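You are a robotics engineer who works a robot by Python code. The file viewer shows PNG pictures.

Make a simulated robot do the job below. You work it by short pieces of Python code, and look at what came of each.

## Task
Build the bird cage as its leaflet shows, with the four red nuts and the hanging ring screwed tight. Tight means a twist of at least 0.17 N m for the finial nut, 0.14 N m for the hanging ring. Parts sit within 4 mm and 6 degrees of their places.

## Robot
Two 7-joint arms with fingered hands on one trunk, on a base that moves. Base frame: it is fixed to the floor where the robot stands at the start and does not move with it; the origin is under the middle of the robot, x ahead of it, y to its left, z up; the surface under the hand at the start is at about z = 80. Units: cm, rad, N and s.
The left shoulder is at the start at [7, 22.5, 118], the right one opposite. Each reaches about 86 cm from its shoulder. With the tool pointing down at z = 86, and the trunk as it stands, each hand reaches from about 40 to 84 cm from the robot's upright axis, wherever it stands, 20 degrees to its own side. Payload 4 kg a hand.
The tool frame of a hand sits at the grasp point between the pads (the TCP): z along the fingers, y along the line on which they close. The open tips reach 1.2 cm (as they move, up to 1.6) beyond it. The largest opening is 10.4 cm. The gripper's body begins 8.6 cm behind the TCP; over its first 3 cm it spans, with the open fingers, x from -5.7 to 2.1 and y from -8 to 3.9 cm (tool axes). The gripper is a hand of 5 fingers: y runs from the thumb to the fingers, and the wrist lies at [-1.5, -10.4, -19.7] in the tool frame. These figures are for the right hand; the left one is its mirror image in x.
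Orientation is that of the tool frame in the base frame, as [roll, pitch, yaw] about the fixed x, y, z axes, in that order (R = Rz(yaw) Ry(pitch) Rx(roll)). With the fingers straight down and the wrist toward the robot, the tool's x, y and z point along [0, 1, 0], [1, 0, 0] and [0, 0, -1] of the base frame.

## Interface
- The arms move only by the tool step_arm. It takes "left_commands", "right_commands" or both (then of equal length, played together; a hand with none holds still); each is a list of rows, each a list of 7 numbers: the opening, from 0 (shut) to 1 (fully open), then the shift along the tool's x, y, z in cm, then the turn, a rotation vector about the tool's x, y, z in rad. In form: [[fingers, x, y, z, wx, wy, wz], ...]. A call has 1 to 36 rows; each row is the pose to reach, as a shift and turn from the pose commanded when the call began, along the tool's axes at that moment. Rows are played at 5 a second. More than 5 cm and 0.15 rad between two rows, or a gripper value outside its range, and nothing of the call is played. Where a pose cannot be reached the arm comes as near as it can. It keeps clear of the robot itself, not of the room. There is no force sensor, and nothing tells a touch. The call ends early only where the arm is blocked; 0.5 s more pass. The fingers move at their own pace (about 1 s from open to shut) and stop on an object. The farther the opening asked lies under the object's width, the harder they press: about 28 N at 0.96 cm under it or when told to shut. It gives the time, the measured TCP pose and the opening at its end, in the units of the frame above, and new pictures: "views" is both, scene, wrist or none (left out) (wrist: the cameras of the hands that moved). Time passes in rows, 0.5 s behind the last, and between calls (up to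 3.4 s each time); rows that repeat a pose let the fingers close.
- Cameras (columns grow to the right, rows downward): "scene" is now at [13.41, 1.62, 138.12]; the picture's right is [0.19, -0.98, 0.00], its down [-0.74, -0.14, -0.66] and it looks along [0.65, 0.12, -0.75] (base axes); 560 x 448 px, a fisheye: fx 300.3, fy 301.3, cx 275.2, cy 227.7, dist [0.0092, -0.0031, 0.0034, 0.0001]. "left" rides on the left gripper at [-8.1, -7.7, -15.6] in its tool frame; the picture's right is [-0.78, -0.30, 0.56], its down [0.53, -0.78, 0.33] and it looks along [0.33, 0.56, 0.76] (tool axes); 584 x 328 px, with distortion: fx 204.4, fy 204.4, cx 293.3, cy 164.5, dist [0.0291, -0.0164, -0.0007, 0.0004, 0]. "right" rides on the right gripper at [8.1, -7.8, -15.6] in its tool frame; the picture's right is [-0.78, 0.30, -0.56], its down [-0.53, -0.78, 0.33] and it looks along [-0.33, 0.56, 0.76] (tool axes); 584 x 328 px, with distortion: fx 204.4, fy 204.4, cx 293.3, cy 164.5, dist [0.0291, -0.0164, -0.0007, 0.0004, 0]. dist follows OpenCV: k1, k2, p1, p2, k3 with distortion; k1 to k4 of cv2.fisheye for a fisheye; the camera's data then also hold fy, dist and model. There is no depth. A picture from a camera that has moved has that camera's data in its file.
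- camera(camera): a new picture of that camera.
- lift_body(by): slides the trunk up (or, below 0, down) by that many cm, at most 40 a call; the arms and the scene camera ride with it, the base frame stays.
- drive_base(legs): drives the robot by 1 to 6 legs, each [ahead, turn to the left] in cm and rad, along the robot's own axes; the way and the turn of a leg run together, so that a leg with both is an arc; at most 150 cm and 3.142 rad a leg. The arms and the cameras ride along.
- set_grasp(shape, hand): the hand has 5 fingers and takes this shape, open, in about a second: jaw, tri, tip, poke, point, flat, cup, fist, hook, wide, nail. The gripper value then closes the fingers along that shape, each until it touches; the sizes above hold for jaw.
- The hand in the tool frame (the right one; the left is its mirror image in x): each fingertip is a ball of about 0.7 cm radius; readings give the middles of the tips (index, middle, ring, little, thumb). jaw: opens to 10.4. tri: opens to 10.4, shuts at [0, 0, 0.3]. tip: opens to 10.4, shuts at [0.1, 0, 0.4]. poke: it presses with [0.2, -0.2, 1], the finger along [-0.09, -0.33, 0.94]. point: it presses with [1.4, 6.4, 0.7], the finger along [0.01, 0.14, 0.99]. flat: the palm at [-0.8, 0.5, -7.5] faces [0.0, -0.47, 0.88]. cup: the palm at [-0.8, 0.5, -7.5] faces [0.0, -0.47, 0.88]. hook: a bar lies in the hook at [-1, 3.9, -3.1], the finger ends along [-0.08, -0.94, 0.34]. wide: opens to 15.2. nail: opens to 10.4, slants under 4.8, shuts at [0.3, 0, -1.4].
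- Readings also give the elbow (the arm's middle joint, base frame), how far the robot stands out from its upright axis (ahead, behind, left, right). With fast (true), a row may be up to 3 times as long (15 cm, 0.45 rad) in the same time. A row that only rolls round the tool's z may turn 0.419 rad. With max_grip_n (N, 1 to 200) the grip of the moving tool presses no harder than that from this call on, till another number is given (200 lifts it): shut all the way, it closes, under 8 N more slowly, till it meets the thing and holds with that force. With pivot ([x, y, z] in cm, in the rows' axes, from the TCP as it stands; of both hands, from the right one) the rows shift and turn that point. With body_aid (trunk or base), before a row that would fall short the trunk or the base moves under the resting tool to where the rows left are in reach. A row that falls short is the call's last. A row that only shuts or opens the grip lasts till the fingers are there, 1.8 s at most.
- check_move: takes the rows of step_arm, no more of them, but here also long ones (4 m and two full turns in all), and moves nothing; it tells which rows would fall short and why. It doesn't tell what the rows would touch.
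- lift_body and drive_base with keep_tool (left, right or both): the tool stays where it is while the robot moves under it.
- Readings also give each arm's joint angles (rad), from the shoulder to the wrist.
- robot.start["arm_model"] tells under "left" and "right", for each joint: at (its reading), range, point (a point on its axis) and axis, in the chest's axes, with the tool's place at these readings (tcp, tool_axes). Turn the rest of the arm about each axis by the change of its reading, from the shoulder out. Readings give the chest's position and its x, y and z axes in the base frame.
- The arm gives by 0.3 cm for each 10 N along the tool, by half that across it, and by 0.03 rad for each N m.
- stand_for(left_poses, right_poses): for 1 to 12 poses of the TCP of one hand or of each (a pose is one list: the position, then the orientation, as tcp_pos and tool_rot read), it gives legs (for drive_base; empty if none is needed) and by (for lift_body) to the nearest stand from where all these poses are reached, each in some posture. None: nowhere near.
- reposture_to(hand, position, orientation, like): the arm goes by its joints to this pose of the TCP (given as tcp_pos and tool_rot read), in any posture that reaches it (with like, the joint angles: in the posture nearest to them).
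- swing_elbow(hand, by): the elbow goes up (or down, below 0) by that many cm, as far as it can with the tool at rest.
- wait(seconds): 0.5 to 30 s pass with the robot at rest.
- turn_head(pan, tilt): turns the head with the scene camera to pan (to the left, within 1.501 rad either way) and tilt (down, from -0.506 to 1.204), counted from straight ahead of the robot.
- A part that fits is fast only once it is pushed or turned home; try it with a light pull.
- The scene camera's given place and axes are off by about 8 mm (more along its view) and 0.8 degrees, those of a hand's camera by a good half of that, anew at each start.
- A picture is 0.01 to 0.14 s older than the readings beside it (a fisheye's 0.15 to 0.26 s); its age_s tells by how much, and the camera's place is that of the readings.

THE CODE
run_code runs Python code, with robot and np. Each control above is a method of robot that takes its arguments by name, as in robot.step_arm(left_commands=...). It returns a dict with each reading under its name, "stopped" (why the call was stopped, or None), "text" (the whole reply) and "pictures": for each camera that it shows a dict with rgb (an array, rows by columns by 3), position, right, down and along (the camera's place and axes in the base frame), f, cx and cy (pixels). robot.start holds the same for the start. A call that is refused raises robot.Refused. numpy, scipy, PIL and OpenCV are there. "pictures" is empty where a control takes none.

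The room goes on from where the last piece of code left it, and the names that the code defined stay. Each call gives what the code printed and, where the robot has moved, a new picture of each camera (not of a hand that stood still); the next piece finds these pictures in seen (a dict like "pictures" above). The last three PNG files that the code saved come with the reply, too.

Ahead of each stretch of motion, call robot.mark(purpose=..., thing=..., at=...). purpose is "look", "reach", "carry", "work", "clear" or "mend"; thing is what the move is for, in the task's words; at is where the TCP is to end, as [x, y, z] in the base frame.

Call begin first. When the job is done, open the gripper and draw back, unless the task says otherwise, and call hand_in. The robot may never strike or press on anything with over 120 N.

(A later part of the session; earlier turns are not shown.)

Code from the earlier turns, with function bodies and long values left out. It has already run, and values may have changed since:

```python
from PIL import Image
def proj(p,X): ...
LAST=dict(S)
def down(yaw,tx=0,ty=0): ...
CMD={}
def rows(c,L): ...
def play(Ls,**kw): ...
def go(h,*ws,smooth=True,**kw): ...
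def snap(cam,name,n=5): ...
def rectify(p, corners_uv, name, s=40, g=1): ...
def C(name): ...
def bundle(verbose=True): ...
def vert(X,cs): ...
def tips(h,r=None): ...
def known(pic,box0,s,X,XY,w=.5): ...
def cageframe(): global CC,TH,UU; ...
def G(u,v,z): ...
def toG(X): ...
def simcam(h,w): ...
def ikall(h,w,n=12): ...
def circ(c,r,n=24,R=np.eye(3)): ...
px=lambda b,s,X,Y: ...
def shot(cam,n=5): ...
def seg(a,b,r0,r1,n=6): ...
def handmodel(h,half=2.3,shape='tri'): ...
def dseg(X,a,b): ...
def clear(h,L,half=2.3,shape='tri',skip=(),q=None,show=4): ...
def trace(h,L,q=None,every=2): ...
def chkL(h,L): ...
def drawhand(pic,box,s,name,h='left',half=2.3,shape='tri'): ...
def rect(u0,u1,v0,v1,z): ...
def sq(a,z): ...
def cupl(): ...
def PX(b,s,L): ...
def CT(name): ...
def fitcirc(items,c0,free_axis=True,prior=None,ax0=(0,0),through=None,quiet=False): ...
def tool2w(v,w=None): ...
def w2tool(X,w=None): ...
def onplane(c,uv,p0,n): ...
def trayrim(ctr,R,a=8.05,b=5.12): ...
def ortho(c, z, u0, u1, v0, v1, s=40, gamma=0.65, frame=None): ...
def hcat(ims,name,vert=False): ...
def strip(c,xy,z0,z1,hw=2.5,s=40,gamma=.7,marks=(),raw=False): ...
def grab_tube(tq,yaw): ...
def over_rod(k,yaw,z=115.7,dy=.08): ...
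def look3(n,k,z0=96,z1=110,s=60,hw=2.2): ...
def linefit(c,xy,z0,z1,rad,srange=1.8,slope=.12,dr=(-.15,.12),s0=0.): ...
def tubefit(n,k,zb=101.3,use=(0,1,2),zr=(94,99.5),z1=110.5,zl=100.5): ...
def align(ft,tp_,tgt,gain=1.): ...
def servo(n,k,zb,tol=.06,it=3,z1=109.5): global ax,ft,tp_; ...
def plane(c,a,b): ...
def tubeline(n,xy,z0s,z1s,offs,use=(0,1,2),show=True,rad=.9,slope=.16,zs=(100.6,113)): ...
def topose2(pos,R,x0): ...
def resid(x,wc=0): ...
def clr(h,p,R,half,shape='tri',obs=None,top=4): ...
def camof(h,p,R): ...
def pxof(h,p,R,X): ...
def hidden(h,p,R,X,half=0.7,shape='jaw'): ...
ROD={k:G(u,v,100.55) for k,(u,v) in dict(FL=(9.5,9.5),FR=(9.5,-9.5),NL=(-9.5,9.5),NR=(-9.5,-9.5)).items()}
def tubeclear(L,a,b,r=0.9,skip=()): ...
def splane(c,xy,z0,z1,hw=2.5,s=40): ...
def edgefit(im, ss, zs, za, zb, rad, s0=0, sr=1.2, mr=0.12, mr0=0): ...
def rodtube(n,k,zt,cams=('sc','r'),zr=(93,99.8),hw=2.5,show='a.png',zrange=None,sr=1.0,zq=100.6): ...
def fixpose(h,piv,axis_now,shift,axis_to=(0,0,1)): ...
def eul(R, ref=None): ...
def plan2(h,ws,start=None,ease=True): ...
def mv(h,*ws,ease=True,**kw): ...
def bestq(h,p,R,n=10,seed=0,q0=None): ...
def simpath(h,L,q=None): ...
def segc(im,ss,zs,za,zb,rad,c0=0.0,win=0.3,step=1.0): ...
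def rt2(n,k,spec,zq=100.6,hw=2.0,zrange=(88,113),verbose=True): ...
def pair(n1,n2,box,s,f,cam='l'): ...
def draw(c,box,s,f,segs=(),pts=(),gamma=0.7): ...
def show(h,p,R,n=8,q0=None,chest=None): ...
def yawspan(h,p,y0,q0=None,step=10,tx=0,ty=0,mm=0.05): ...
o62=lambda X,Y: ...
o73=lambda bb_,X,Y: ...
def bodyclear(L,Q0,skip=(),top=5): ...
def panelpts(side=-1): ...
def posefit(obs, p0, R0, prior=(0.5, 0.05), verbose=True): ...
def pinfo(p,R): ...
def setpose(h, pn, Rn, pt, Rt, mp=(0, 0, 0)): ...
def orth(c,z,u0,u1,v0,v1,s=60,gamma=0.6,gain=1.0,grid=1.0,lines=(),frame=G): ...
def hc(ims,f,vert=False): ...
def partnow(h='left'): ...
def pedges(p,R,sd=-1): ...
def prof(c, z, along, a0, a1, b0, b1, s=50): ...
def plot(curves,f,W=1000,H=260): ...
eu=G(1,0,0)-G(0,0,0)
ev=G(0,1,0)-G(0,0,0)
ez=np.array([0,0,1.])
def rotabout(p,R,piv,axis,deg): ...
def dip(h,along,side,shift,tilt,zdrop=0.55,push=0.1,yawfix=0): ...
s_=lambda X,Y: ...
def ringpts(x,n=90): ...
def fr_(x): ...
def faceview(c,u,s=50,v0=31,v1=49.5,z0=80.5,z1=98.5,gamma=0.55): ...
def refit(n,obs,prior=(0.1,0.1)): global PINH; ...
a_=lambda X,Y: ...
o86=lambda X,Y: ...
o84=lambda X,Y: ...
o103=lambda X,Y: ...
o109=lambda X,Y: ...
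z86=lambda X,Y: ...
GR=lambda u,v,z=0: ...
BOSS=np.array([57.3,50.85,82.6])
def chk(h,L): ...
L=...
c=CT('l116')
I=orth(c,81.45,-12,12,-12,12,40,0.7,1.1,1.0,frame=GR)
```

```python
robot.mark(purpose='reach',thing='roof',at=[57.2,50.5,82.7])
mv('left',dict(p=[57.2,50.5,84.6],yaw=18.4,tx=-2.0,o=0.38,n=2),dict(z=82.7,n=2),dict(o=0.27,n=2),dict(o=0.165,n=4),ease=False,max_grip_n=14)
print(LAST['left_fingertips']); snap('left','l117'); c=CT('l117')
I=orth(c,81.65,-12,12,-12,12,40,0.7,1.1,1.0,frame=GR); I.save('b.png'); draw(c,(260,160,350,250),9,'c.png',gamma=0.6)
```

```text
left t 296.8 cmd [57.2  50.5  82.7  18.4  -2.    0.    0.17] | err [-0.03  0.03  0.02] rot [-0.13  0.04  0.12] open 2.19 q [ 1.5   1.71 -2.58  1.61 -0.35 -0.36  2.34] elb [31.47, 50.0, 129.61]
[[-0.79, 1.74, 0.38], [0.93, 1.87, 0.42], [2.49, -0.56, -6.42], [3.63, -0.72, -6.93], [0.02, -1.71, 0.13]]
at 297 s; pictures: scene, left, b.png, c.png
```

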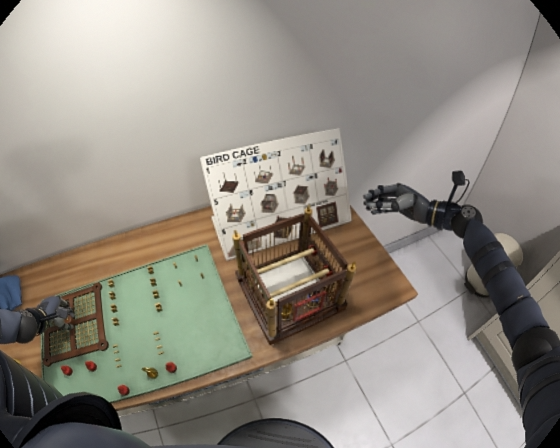

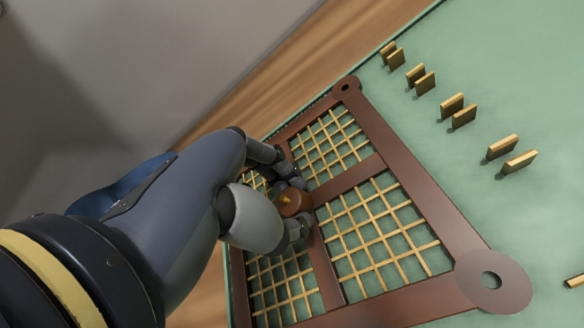

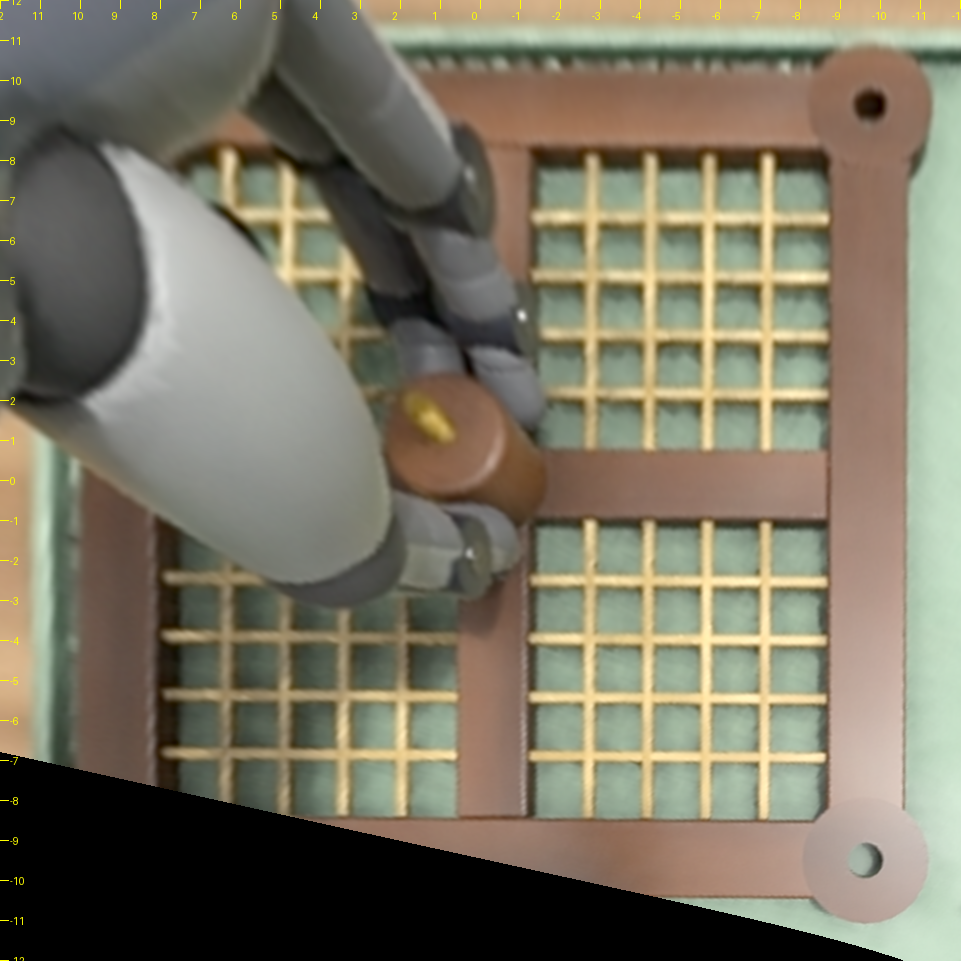

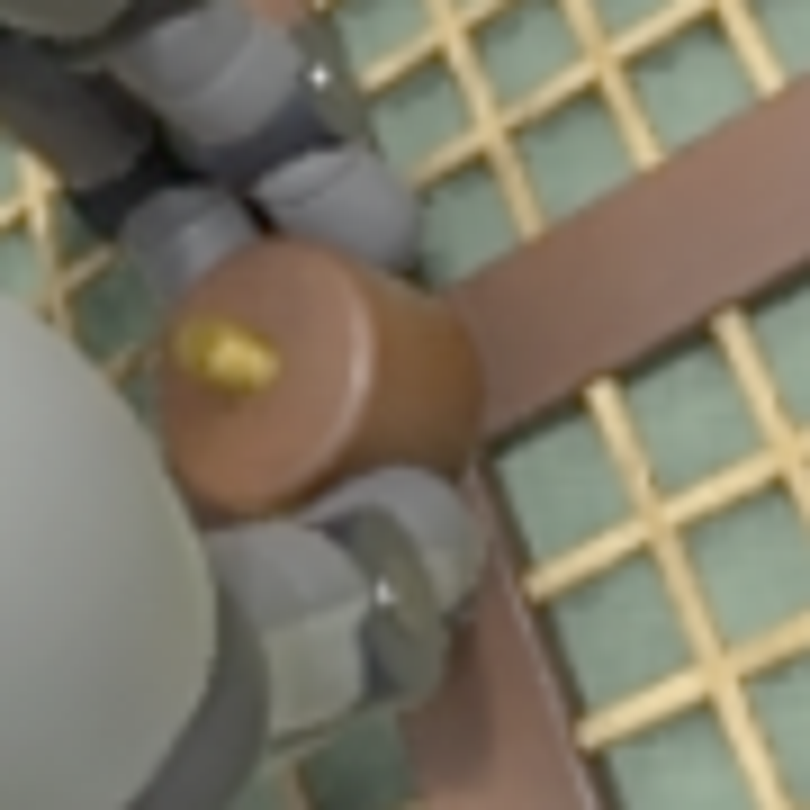

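```python
robot.mark(purpose='carry',thing='roof',at=[float(x) for x in G(0,0,103.2)])
mv('left',dict(z=83.5,n=1),dict(z=87,n=2),ease=False); snap('left','l118'); pair(117,118,(220,60,560,328),2,'a.png')
c=CT('l118'); I=orth(c,81.65+4.3,-12,12,-12,12,40,0.7,1.1,1.0,frame=GR); I.save('b.png')
```

```text
left t 297.9 cmd [57.2  50.5  87.   18.4  -2.    0.    0.17] | err [-0.07  0.1   0.14] rot [-0.13  0.22  0.23] open 2.18 q [ 1.25  1.82 -2.21  1.73 -0.04 -0.33  1.97] elb [28.73, 50.52, 132.08]
at 298 s; pictures: scene, left, a.png, b.png
```

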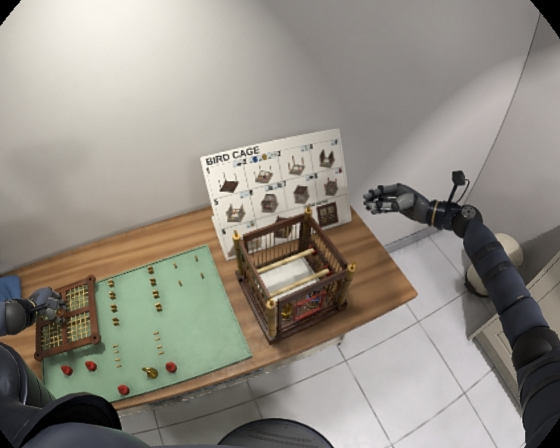

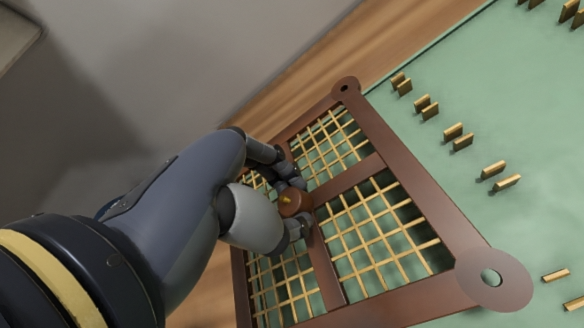

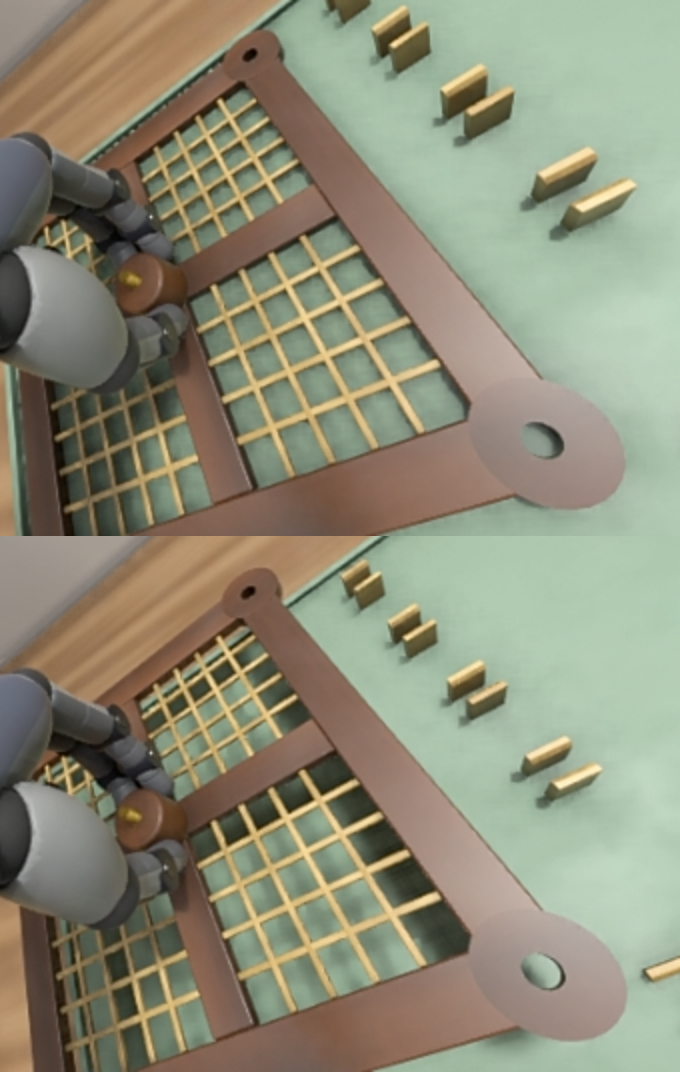

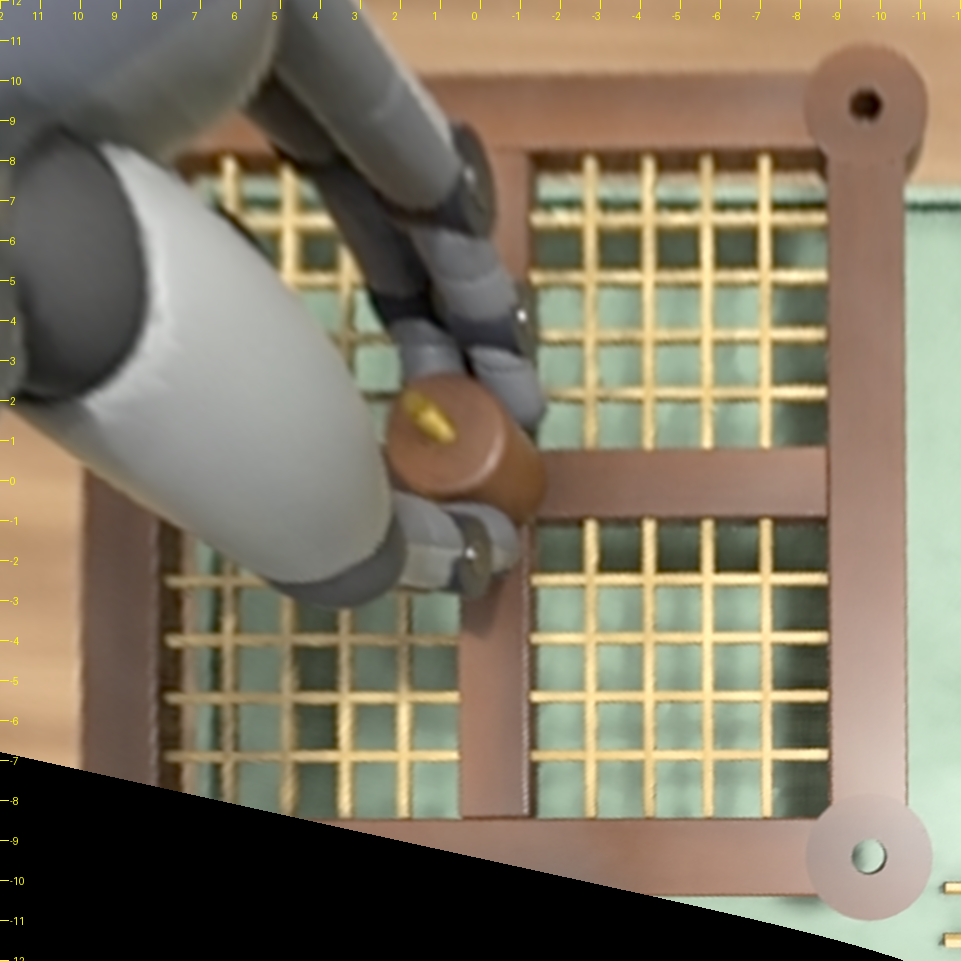

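```python
L=plan2('left',[dict(p=G(13,55,93),v=3.2),dict(p=G(11,40,101),v=3.5),dict(p=G(7,24,105),yaw=19.4,v=3.5),dict(p=G(-0.27,-0.2,105),v=3.2),dict(z=103.4,n=2)])
print(len(L)); chk('left',L); clear('left',L,half=1.8)
# roof points in the tool frame
w=CMD['left']; Rw=down(*w[3:6])
Q=np.array([GR(u,v,81.0+4.3) for u in np.linspace(-11,11,12) for v in np.linspace(-11.3,10.7,12)]); Q0=(Q-w[:3])@Rw
bodyclear(L,Q0)
hw=CMD['right'][:3]; print('right hand',toG(hw))
```

```text
23
every row is in reach
left fingertips at the last pose, as now bent (base frame): [[66.1, -12.1, 103.2], [65.7, -10.3, 103.2], [62.7, -9.7, 110.1], [62.3, -8.7, 110.6], [62.6, -12.5, 103.3]]
ik err 0.0 margin 0.09 q [ 1.45  0.32 -1.69  1.78  0.84 -1.81  2.09] elbow [ 57.95  16.15 126.92] [('rodFL', 5.2, 16, (-1.0, 2.0, 0.0)), ('pL', 5.7, 17, (0.0, -2.0, 0.0)), ('onFL', 6.6, 16, (-1.0, 2.0, 0.0)), ('pN', 7.7, 22, (0.0, -2.0, 0.0))]
[('rodNR', (0.9, 22)), ('rodNL', (1.0, 22)), ('rodFL', (1.2, 22)), ('rodFR', (1.2, 22)), ('onNR', (3.0, 22))]
right hand [  0.07 -19.41 105.47]
at 298 s; pictures: scene
```

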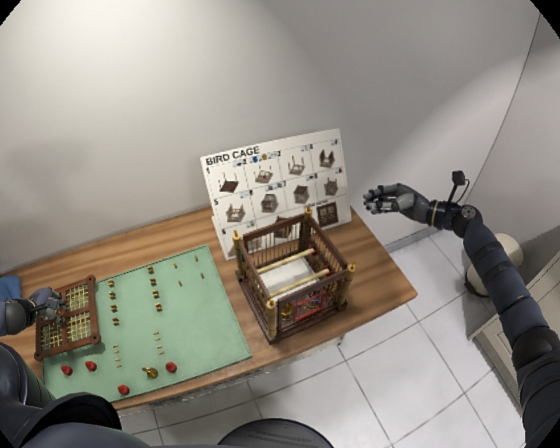

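```python
play({'left':L}); snap('left','l119'); snap('right','r119'); snap('scene','sc119')
c=CT('l119'); I=orth(c,103.4-1.05,-12,12,-12,12,40,0.7,1.1,1.0); I.save('b.png')
draw(c,(440,230,550,328),9,'a.png',pts=[(ROD['NR'],'NR')],gamma=0.7)
draw(c,(315,60,385,130),12,'c.png',pts=[(ROD['FR'],'FR')],gamma=0.7)
```

```text
left t 303.0 cmd [ 64.27 -12.   103.4   19.4   -2.     0.     0.17] | err [0.06 0.13 0.12] rot [ 0.01  0.14 -0.25] open 2.14 q [ 1.48  0.32 -1.71  1.79  0.87 -1.78  2.1 ] elb [58.05, 16.61, 127.71]
at 303 s; pictures: scene, left, b.png, a.png, c.png
```

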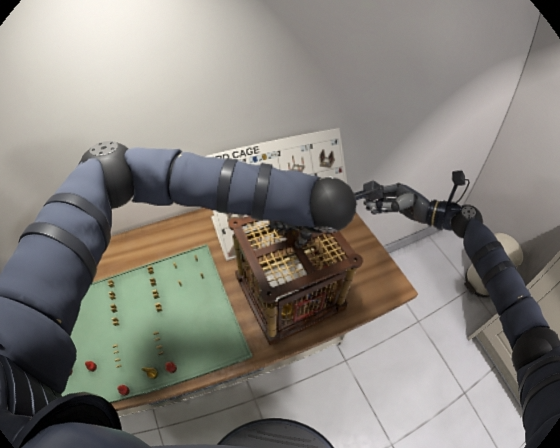

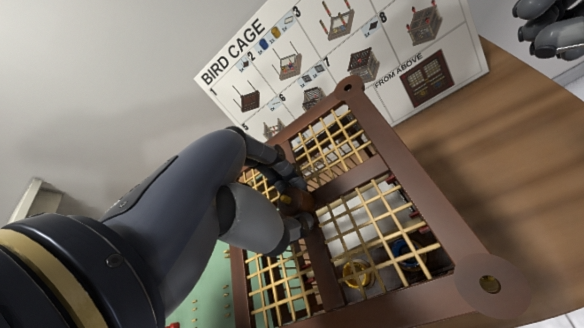

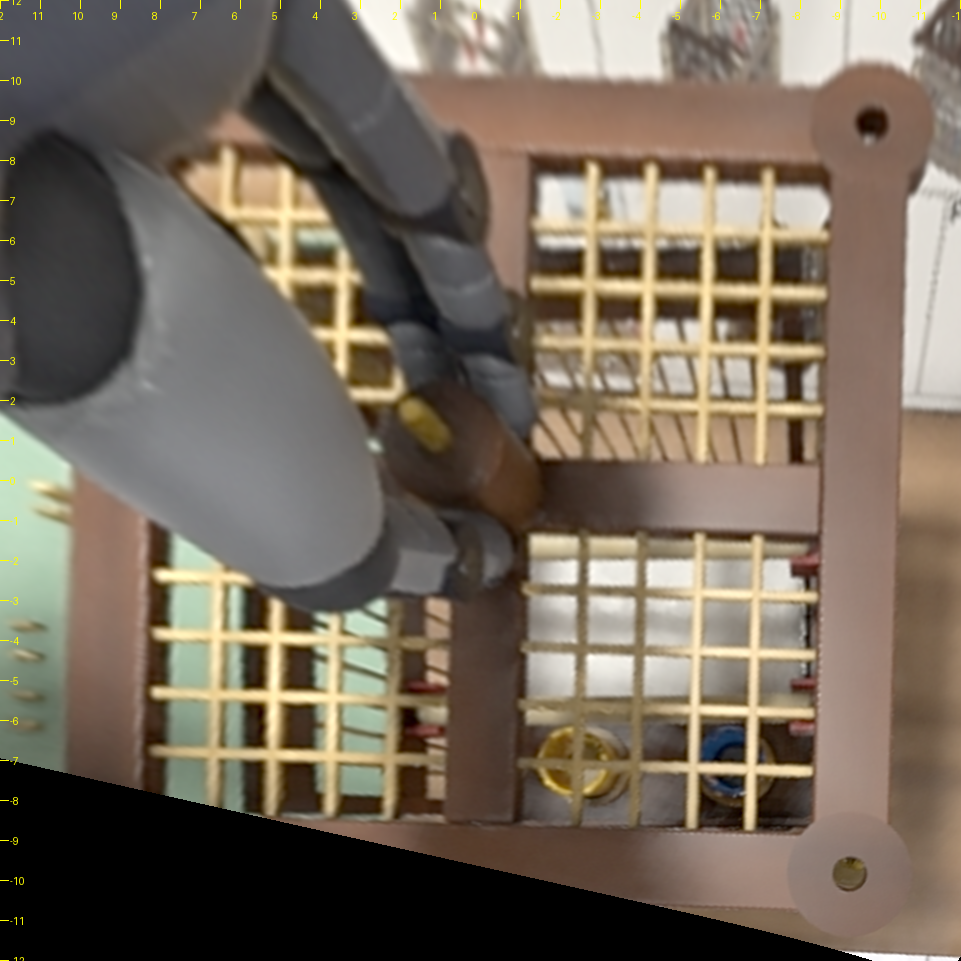

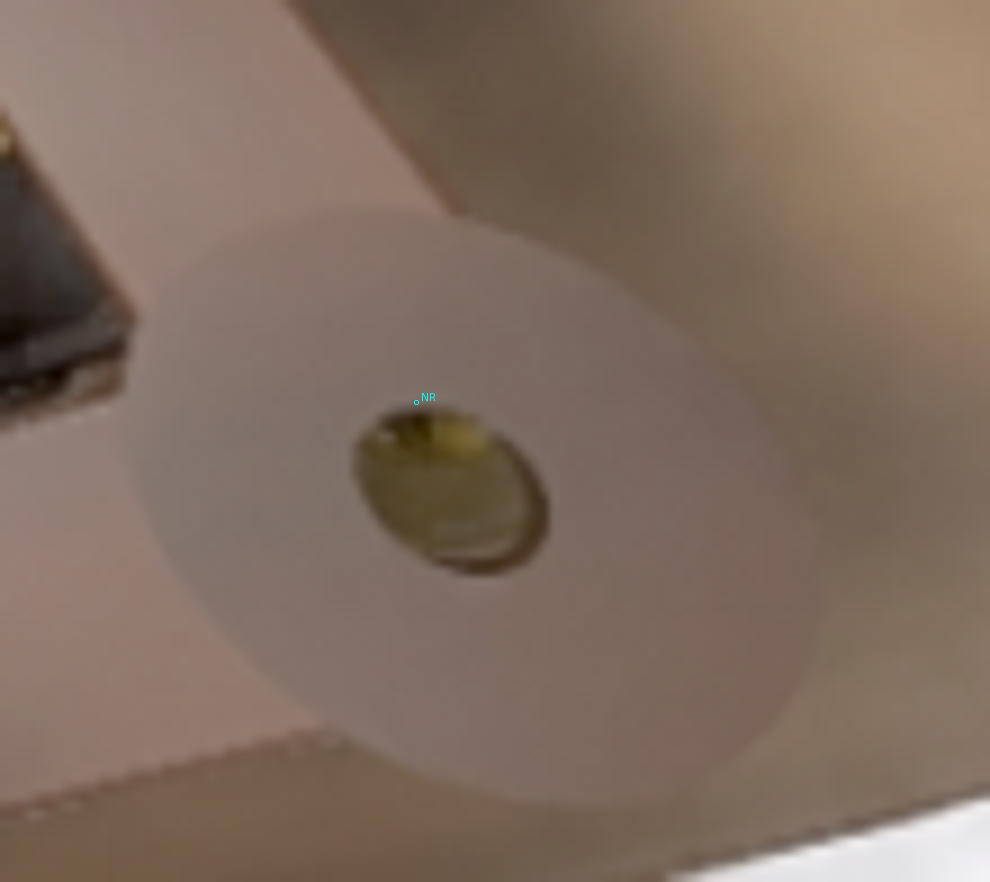

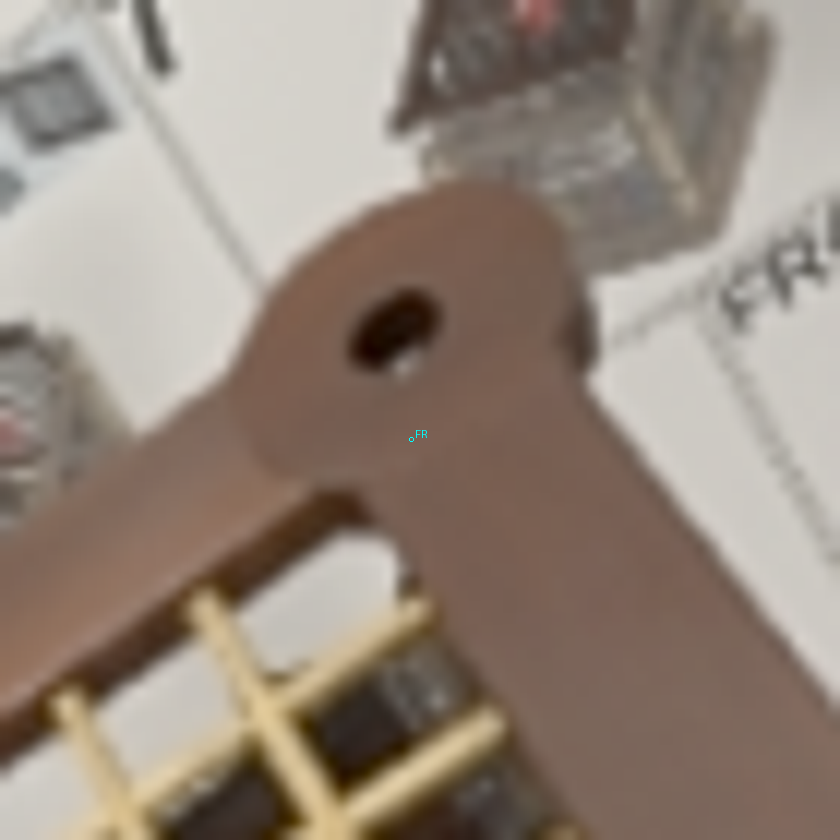

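```python
c=CT('l119'); I=orth(c,100.55,-11,-8,-11,-8,200,0.6,1.3,0.5); I.save('a.png')
c=C('r119'); draw(c,(0,0,584,328),1.8,'b.png',pts=[(ROD[k],k) for k in ROD])
c=C('sc119'); draw(c,(220,200,375,345),6.5,'c.png',pts=[(ROD[k],k) for k in ROD],gamma=0.55)
```

```text
at 303 s; pictures: a.png, b.png, c.png
```

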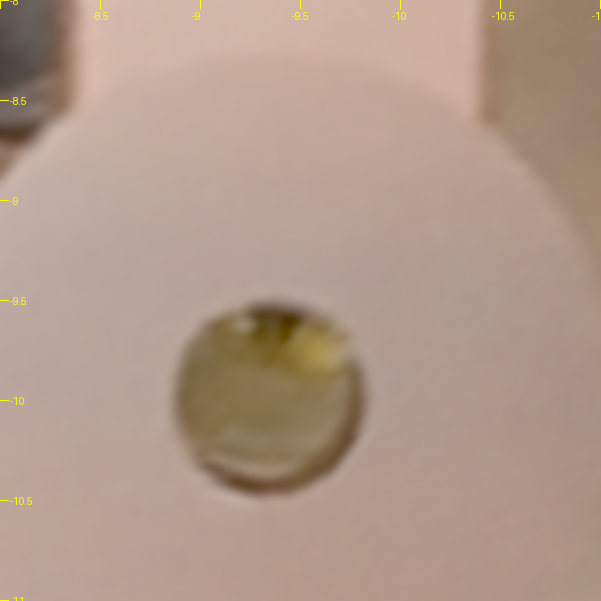

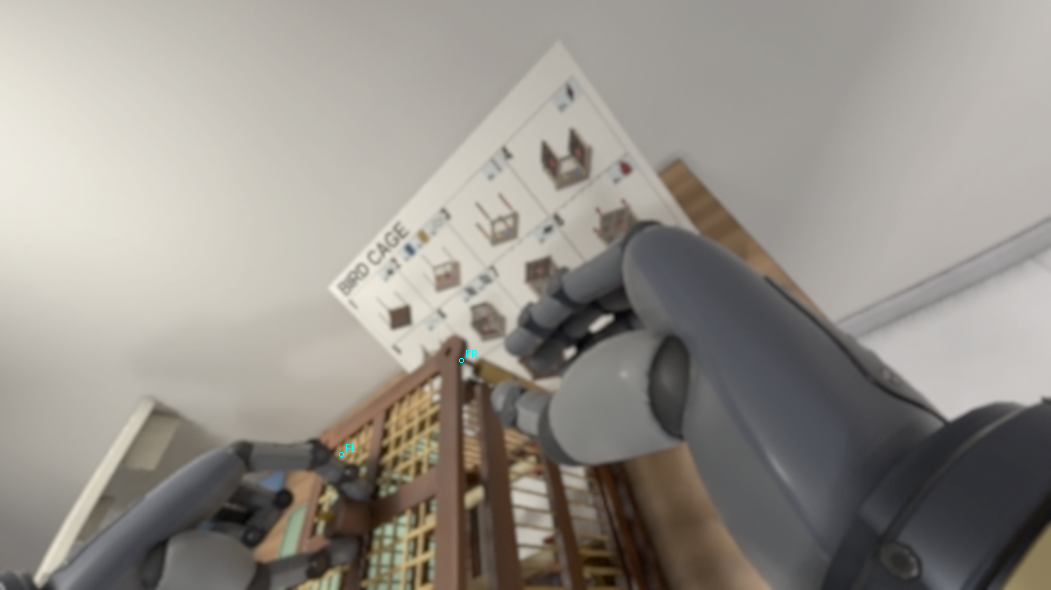

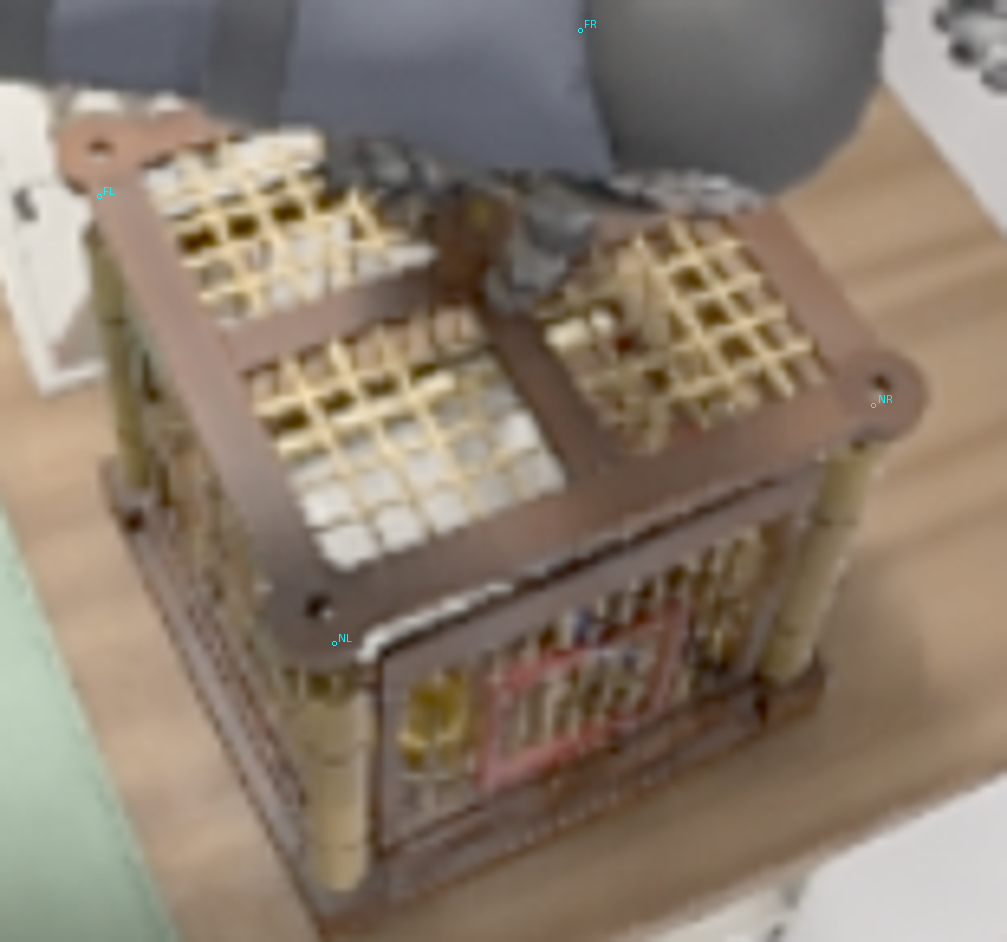

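```python
def roofobs(name,z,pts,lines,frame=G,s=40):
    c=CT(name); P=lambda X,Y:proj(c,frame(12-Y/s,12-X/s,z)[None])[0]
    return [(c,m,P(*q),1) for m,q in pts]+[(c,m,P(*q),0.7) for m,q in lines]
HO=10.47;HI=8.53
Lo=((HO,-8,0),(HO,8,0)); Ro=((-HO,-8,0),(-HO,8,0)); Ri=((-HI,-8,0),(-HI,8,0)); No=((-8,-HO,0),(8,-HO,0)); Ni=((-8,-HI,0),(8,-HI,0)); Fo=((-8,HO,0),(8,HO,0)); Fi=((-8,HI,0),(8,HI,0))
o117=roofobs('l117',81.65,[((-9.5,9.5,0),(870,103)),((-9.5,-9.5,0),(865,860))],[(Lo,(82,480)),(Lo,(78,750)),(Ro,(909,200)),(Ro,(905,780)),(No,(800,897)),(No,(650,895)),(Ni,(800,821)),(Ni,(400,817)),(Fo,(780,70)),(Fo,(420,68))],frame=GR)
p7,R7=posefit(o117,GR(-0.1,-0.2,81.6),down(18)); print(p7,eul(R7))
o119=roofobs('l119',102.35,[((-9.5,9.5,0),(872,123)),((-9.5,-9.5,0),(849.5,873))],[(Lo,(74,480)),(Lo,(67,750)),(Ro,(908,230)),(Ro,(888,800)),(No,(780,908)),(No,(680,904)),(Ni,(790,832)),(Ni,(330,818)),(Fo,(790,87)),(Fo,(420,74))])
p9,R9=posefit(o119,G(0,0,102.3),down(18)); print(toG(p9),eul(R9))
HOLE={'FR':(-9.5,9.5,0.6),'NR':(-9.5,-9.5,0.6),'NL':(9.5,-9.5,0.6),'FL':(9.5,9.5,0.6)}
def rinfo(p,R): print({k:toG(p+R@np.array(m)).round(2).tolist() for k,m in HOLE.items()})
rinfo(p9,R9)
```

```text
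res [ 0.4  0.1 -0.1 -0.3  0.  -0.1  0.   0.2  0.2  0.5 -0.3  0.  -0.4 -0. ]
[57.33 50.75 81.47] [17.85  0.17 -0.53]
res [ 0.3  0.2 -0.5 -0.3 -0.1 -0.   0.1 -0.5  0.1  0.5  0.1  0.  -0.3 -0.2]
[ -0.04  -0.05 102.07] [17.71 -0.14  0.06]
{'FR': [9.16, -9.84, 101.48], 'NR': [-9.83, -9.25, 101.44], 'NL': [-9.24, 9.74, 101.46], 'FL': [9.75, 9.15, 101.5]}
at 303 s; pictures: none, as the robot has not moved
```

```python
w=CMD['left']; Rw=down(*w[3:6]); PINH=(Rw.T@(p9-w[:3]),Rw.T@R9)
Rt=down(TH+0.1,0.0,-0.25); pt=G(-0.11,-0.03,101.5); rinfo(pt,Rt)
w2=setpose('left',p9,R9,pt,Rt); w2['n']=3
mv('left',w2,ease=False); snap('left','l120'); snap('scene','sc120'); snap('right','r120')
c=CT('l120'); I=orth(c,100.55,-11,-8,-11,-8,200,0.6,1.3,0.5); I.save('a.png')
I=orth(c,101.5,-12,12,-12,12,40,0.7,1.1,1.0); I.save('b.png')
c=C('sc120'); draw(c,(220,200,375,345),6.5,'c.png',pts=[(ROD[k],k) for k in ROD],gamma=0.55)
```

```text
{'FR': [9.41, -9.52, 100.94], 'NR': [-9.59, -9.55, 100.94], 'NL': [-9.63, 9.45, 100.86], 'FL': [9.37, 9.48, 100.86]}
left t 303.9 cmd [ 64.2  -12.01 102.83  21.29  -1.85  -0.31   0.17] | err [-0.06  0.21  0.22] rot [ 0.32  0.17 -0.08] open 2.14 q [ 1.46  0.31 -1.71  1.77  0.87 -1.8   2.13] elb [57.95, 15.94, 126.99]
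at 304 s; pictures: scene, left, a.png, b.png, c.png
```

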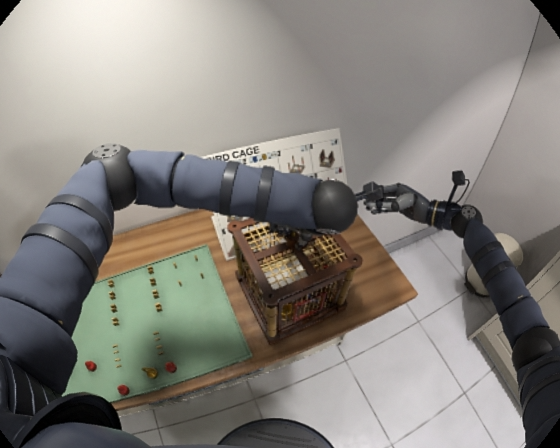

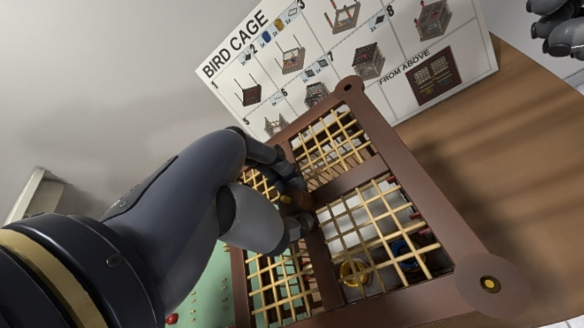

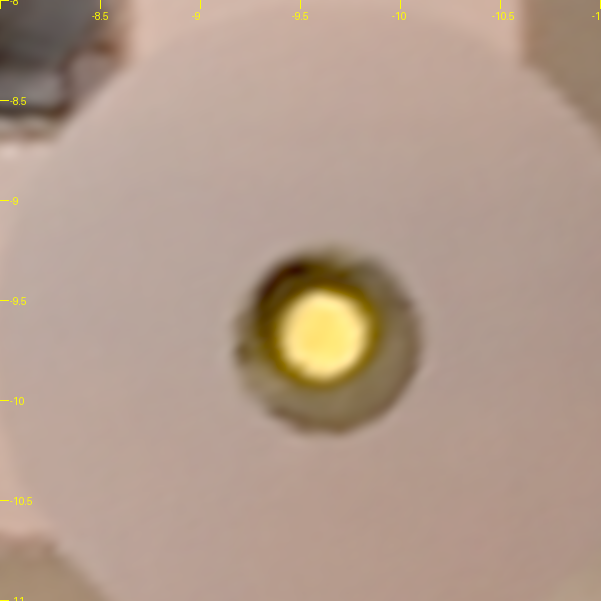

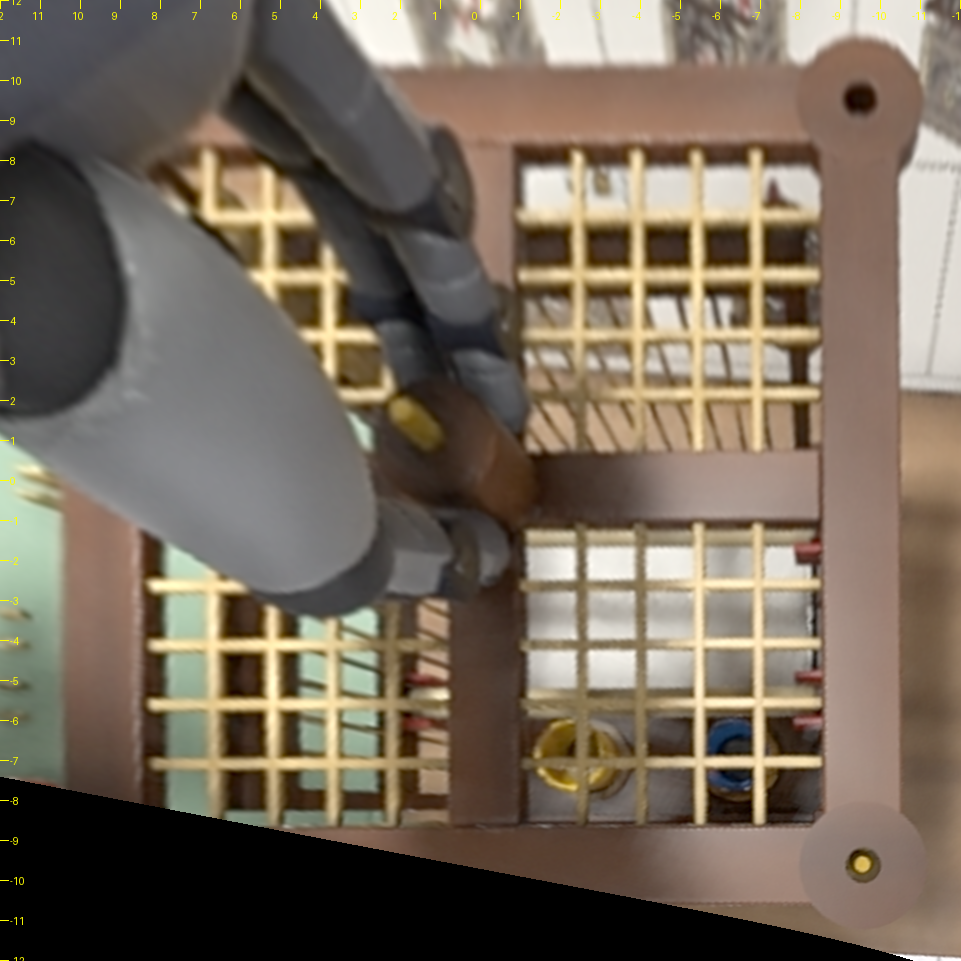

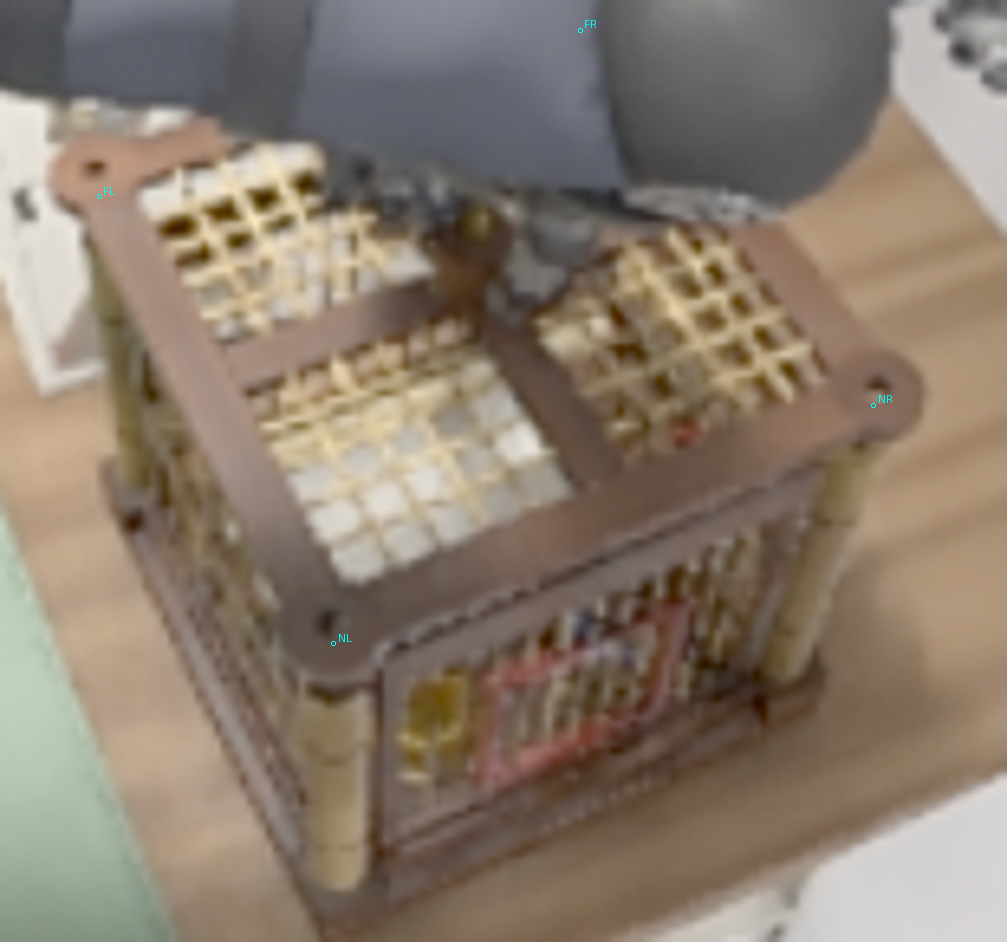

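```python
A=[];B=[]
for k,(u,v) in {'FL':(9.5,9.5),'NL':(-9.5,9.5),'NR':(-9.5,-9.5)}.items():
    A.append(orth(C('sc116'),100.55,u-2,u+2,v-2,v+2,80,0.6,1.2,0.5)); B.append(orth(C('sc120'),101.6,u-2,u+2,v-2,v+2,80,0.6,1.2,0.5))
O=Image.new('RGB',(3*325,2*325))
for i in range(3): O.paste(A[i],(325*i,0)); O.paste(B[i],(325*i,325))
O.save('a.png'); print(C('sc116')['position'],C('sc120')['position'])
```

```text
[ 25.36  -3.87 149.79] [ 25.36  -3.96 150.39]
at 304 s; pictures: a.png
```

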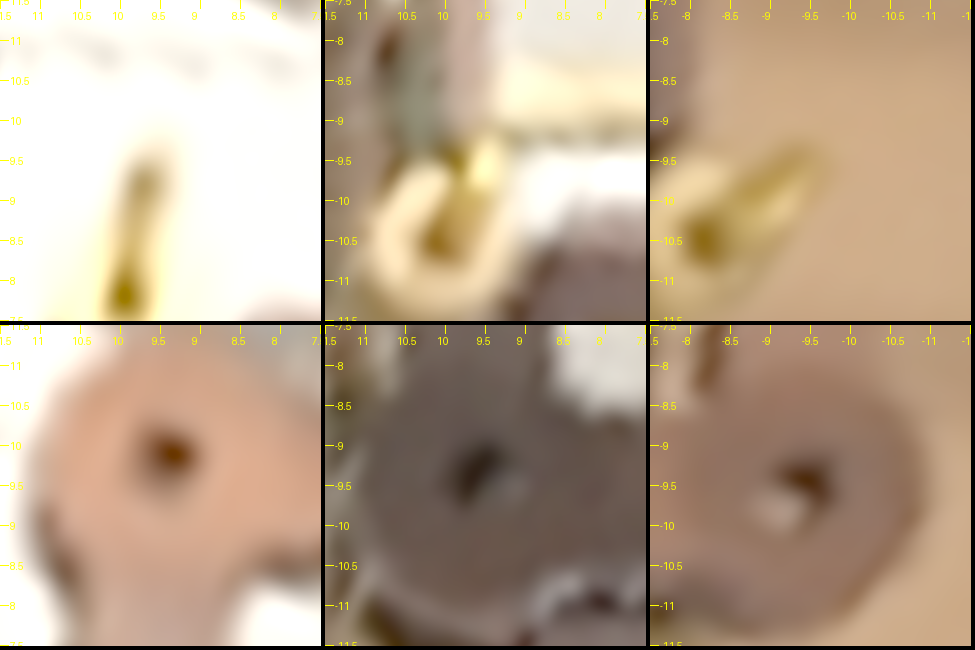

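```python
A0=G(17.1,11,80.7); B0=G(14.6,-30,80.7); al=(A0-B0)/np.linalg.norm(A0-B0); nb=np.cross(al,ez); nb*=np.sign(nb@eu); upv=np.cos(np.radians(30))*ez+np.sin(np.radians(30))*nb
O0=B0+al*30
LF=lambda u,v,z=0: O0+u*upv+v*al+z*np.cross(al,upv)
ims=[orth(CT(n),0,8,30,-24,6,30,1.0,1.0,2,frame=LF) for n in ('l115','l120','l119')]
hc(ims[:2],'a.png',True)
import cv2
def shift(I,J,box):
    a=I.raw.mean(2)[box[1]:box[3],box[0]:box[2]].astype(np.float32); m=25; b=J.raw.mean(2)[box[1]-m:box[3]+m,box[0]-m:box[2]+m].astype(np.float32)
    r=cv2.matchTemplate(b,a,cv2.TM_CCOEFF_NORMED); y,x=np.unravel_index(r.argmax(),r.shape)
    dx=0.5*(r[y,x-1]-r[y,x+1])/(r[y,x-1]-2*r[y,x]+r[y,x+1]) if 0<x<r.shape[1]-1 else 0; dy=0.5*(r[y-1,x]-r[y+1,x])/(r[y-1,x]-2*r[y,x]+r[y+1,x]) if 0<y<r.shape[0]-1 else 0
    return np.round([-(y+dy-m)/30,-(x+dx-m)/30,r.max()],2)
for box in ((380,60,560,260),(380,260,560,440),(600,260,780,440),(150,260,330,440)): print(box,shift(ims[0],ims[1],box),shift(ims[0],ims[2],box))
c=CT('l115'); I=orth(c,100.55,8,11,-11,-8,200,0.6,1.0,0.5); I.save('b.png'); print(toG(c['position']),toG(CT('l120')['position']))
```

```text
(380, 60, 560, 260) [-0.01  0.02  0.2 ] [0.02 0.17 0.35]
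(380, 260, 560, 440) [-0.    0.    0.99] [0.05 0.16 0.99]
(600, 260, 780, 440) [0.   0.02 0.41] [0.03 0.2  0.68]
(150, 260, 330, 440) [-0.02  0.01  0.99] [0.05 0.17 0.98]
[  0.48  -8.72 118.52] [ -8.2   -8.36 118.36]
at 304 s; pictures: a.png, b.png
```

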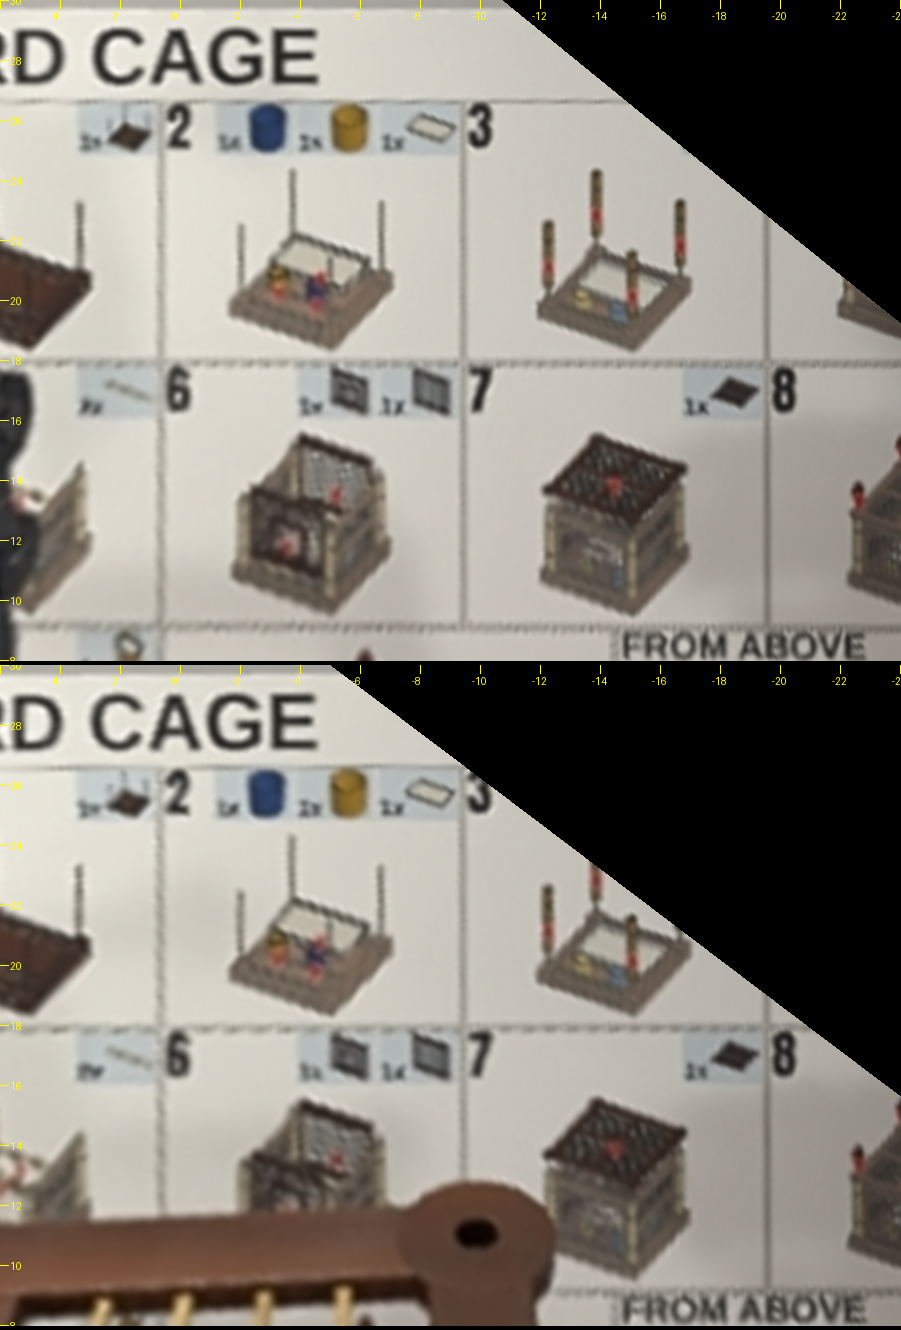

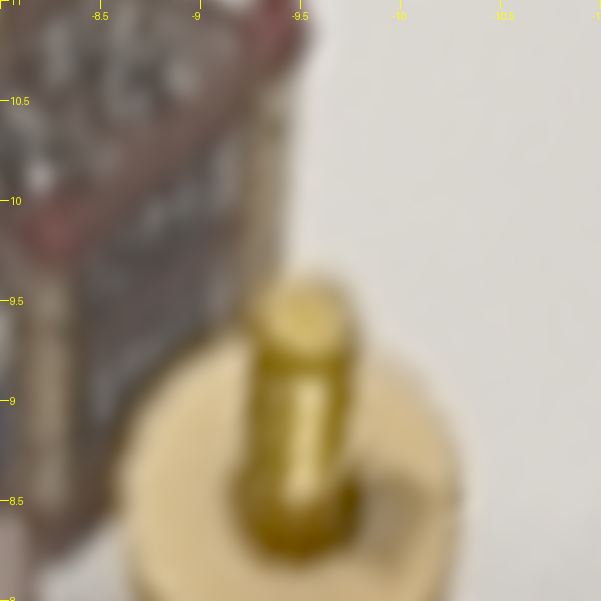

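```python
robot.mark(purpose='carry',thing='roof',at=[64.2,-12.0,100.4])
mv('left',dict(d=-1.35*ez-0.02*ev,n=4),ease=False); snap('left','l121'); snap('scene','sc121')
pair(120,121,(220,60,560,328),2,'a.png')
c=C('sc121'); draw(c,(220,200,375,345),6.5,'c.png',gamma=0.55)
```

```text
left t 305.0 cmd [ 64.21 -12.03 101.48  21.29  -1.85  -0.31   0.17] | err [-0.05 -0.01  0.04] rot [ 0.23  0.26 -0.19] open 2.14 q [ 1.44  0.3  -1.72  1.76  0.84 -1.78  2.14] elb [57.86, 15.64, 126.43]
at 305 s; pictures: scene, left, a.png, c.png
```

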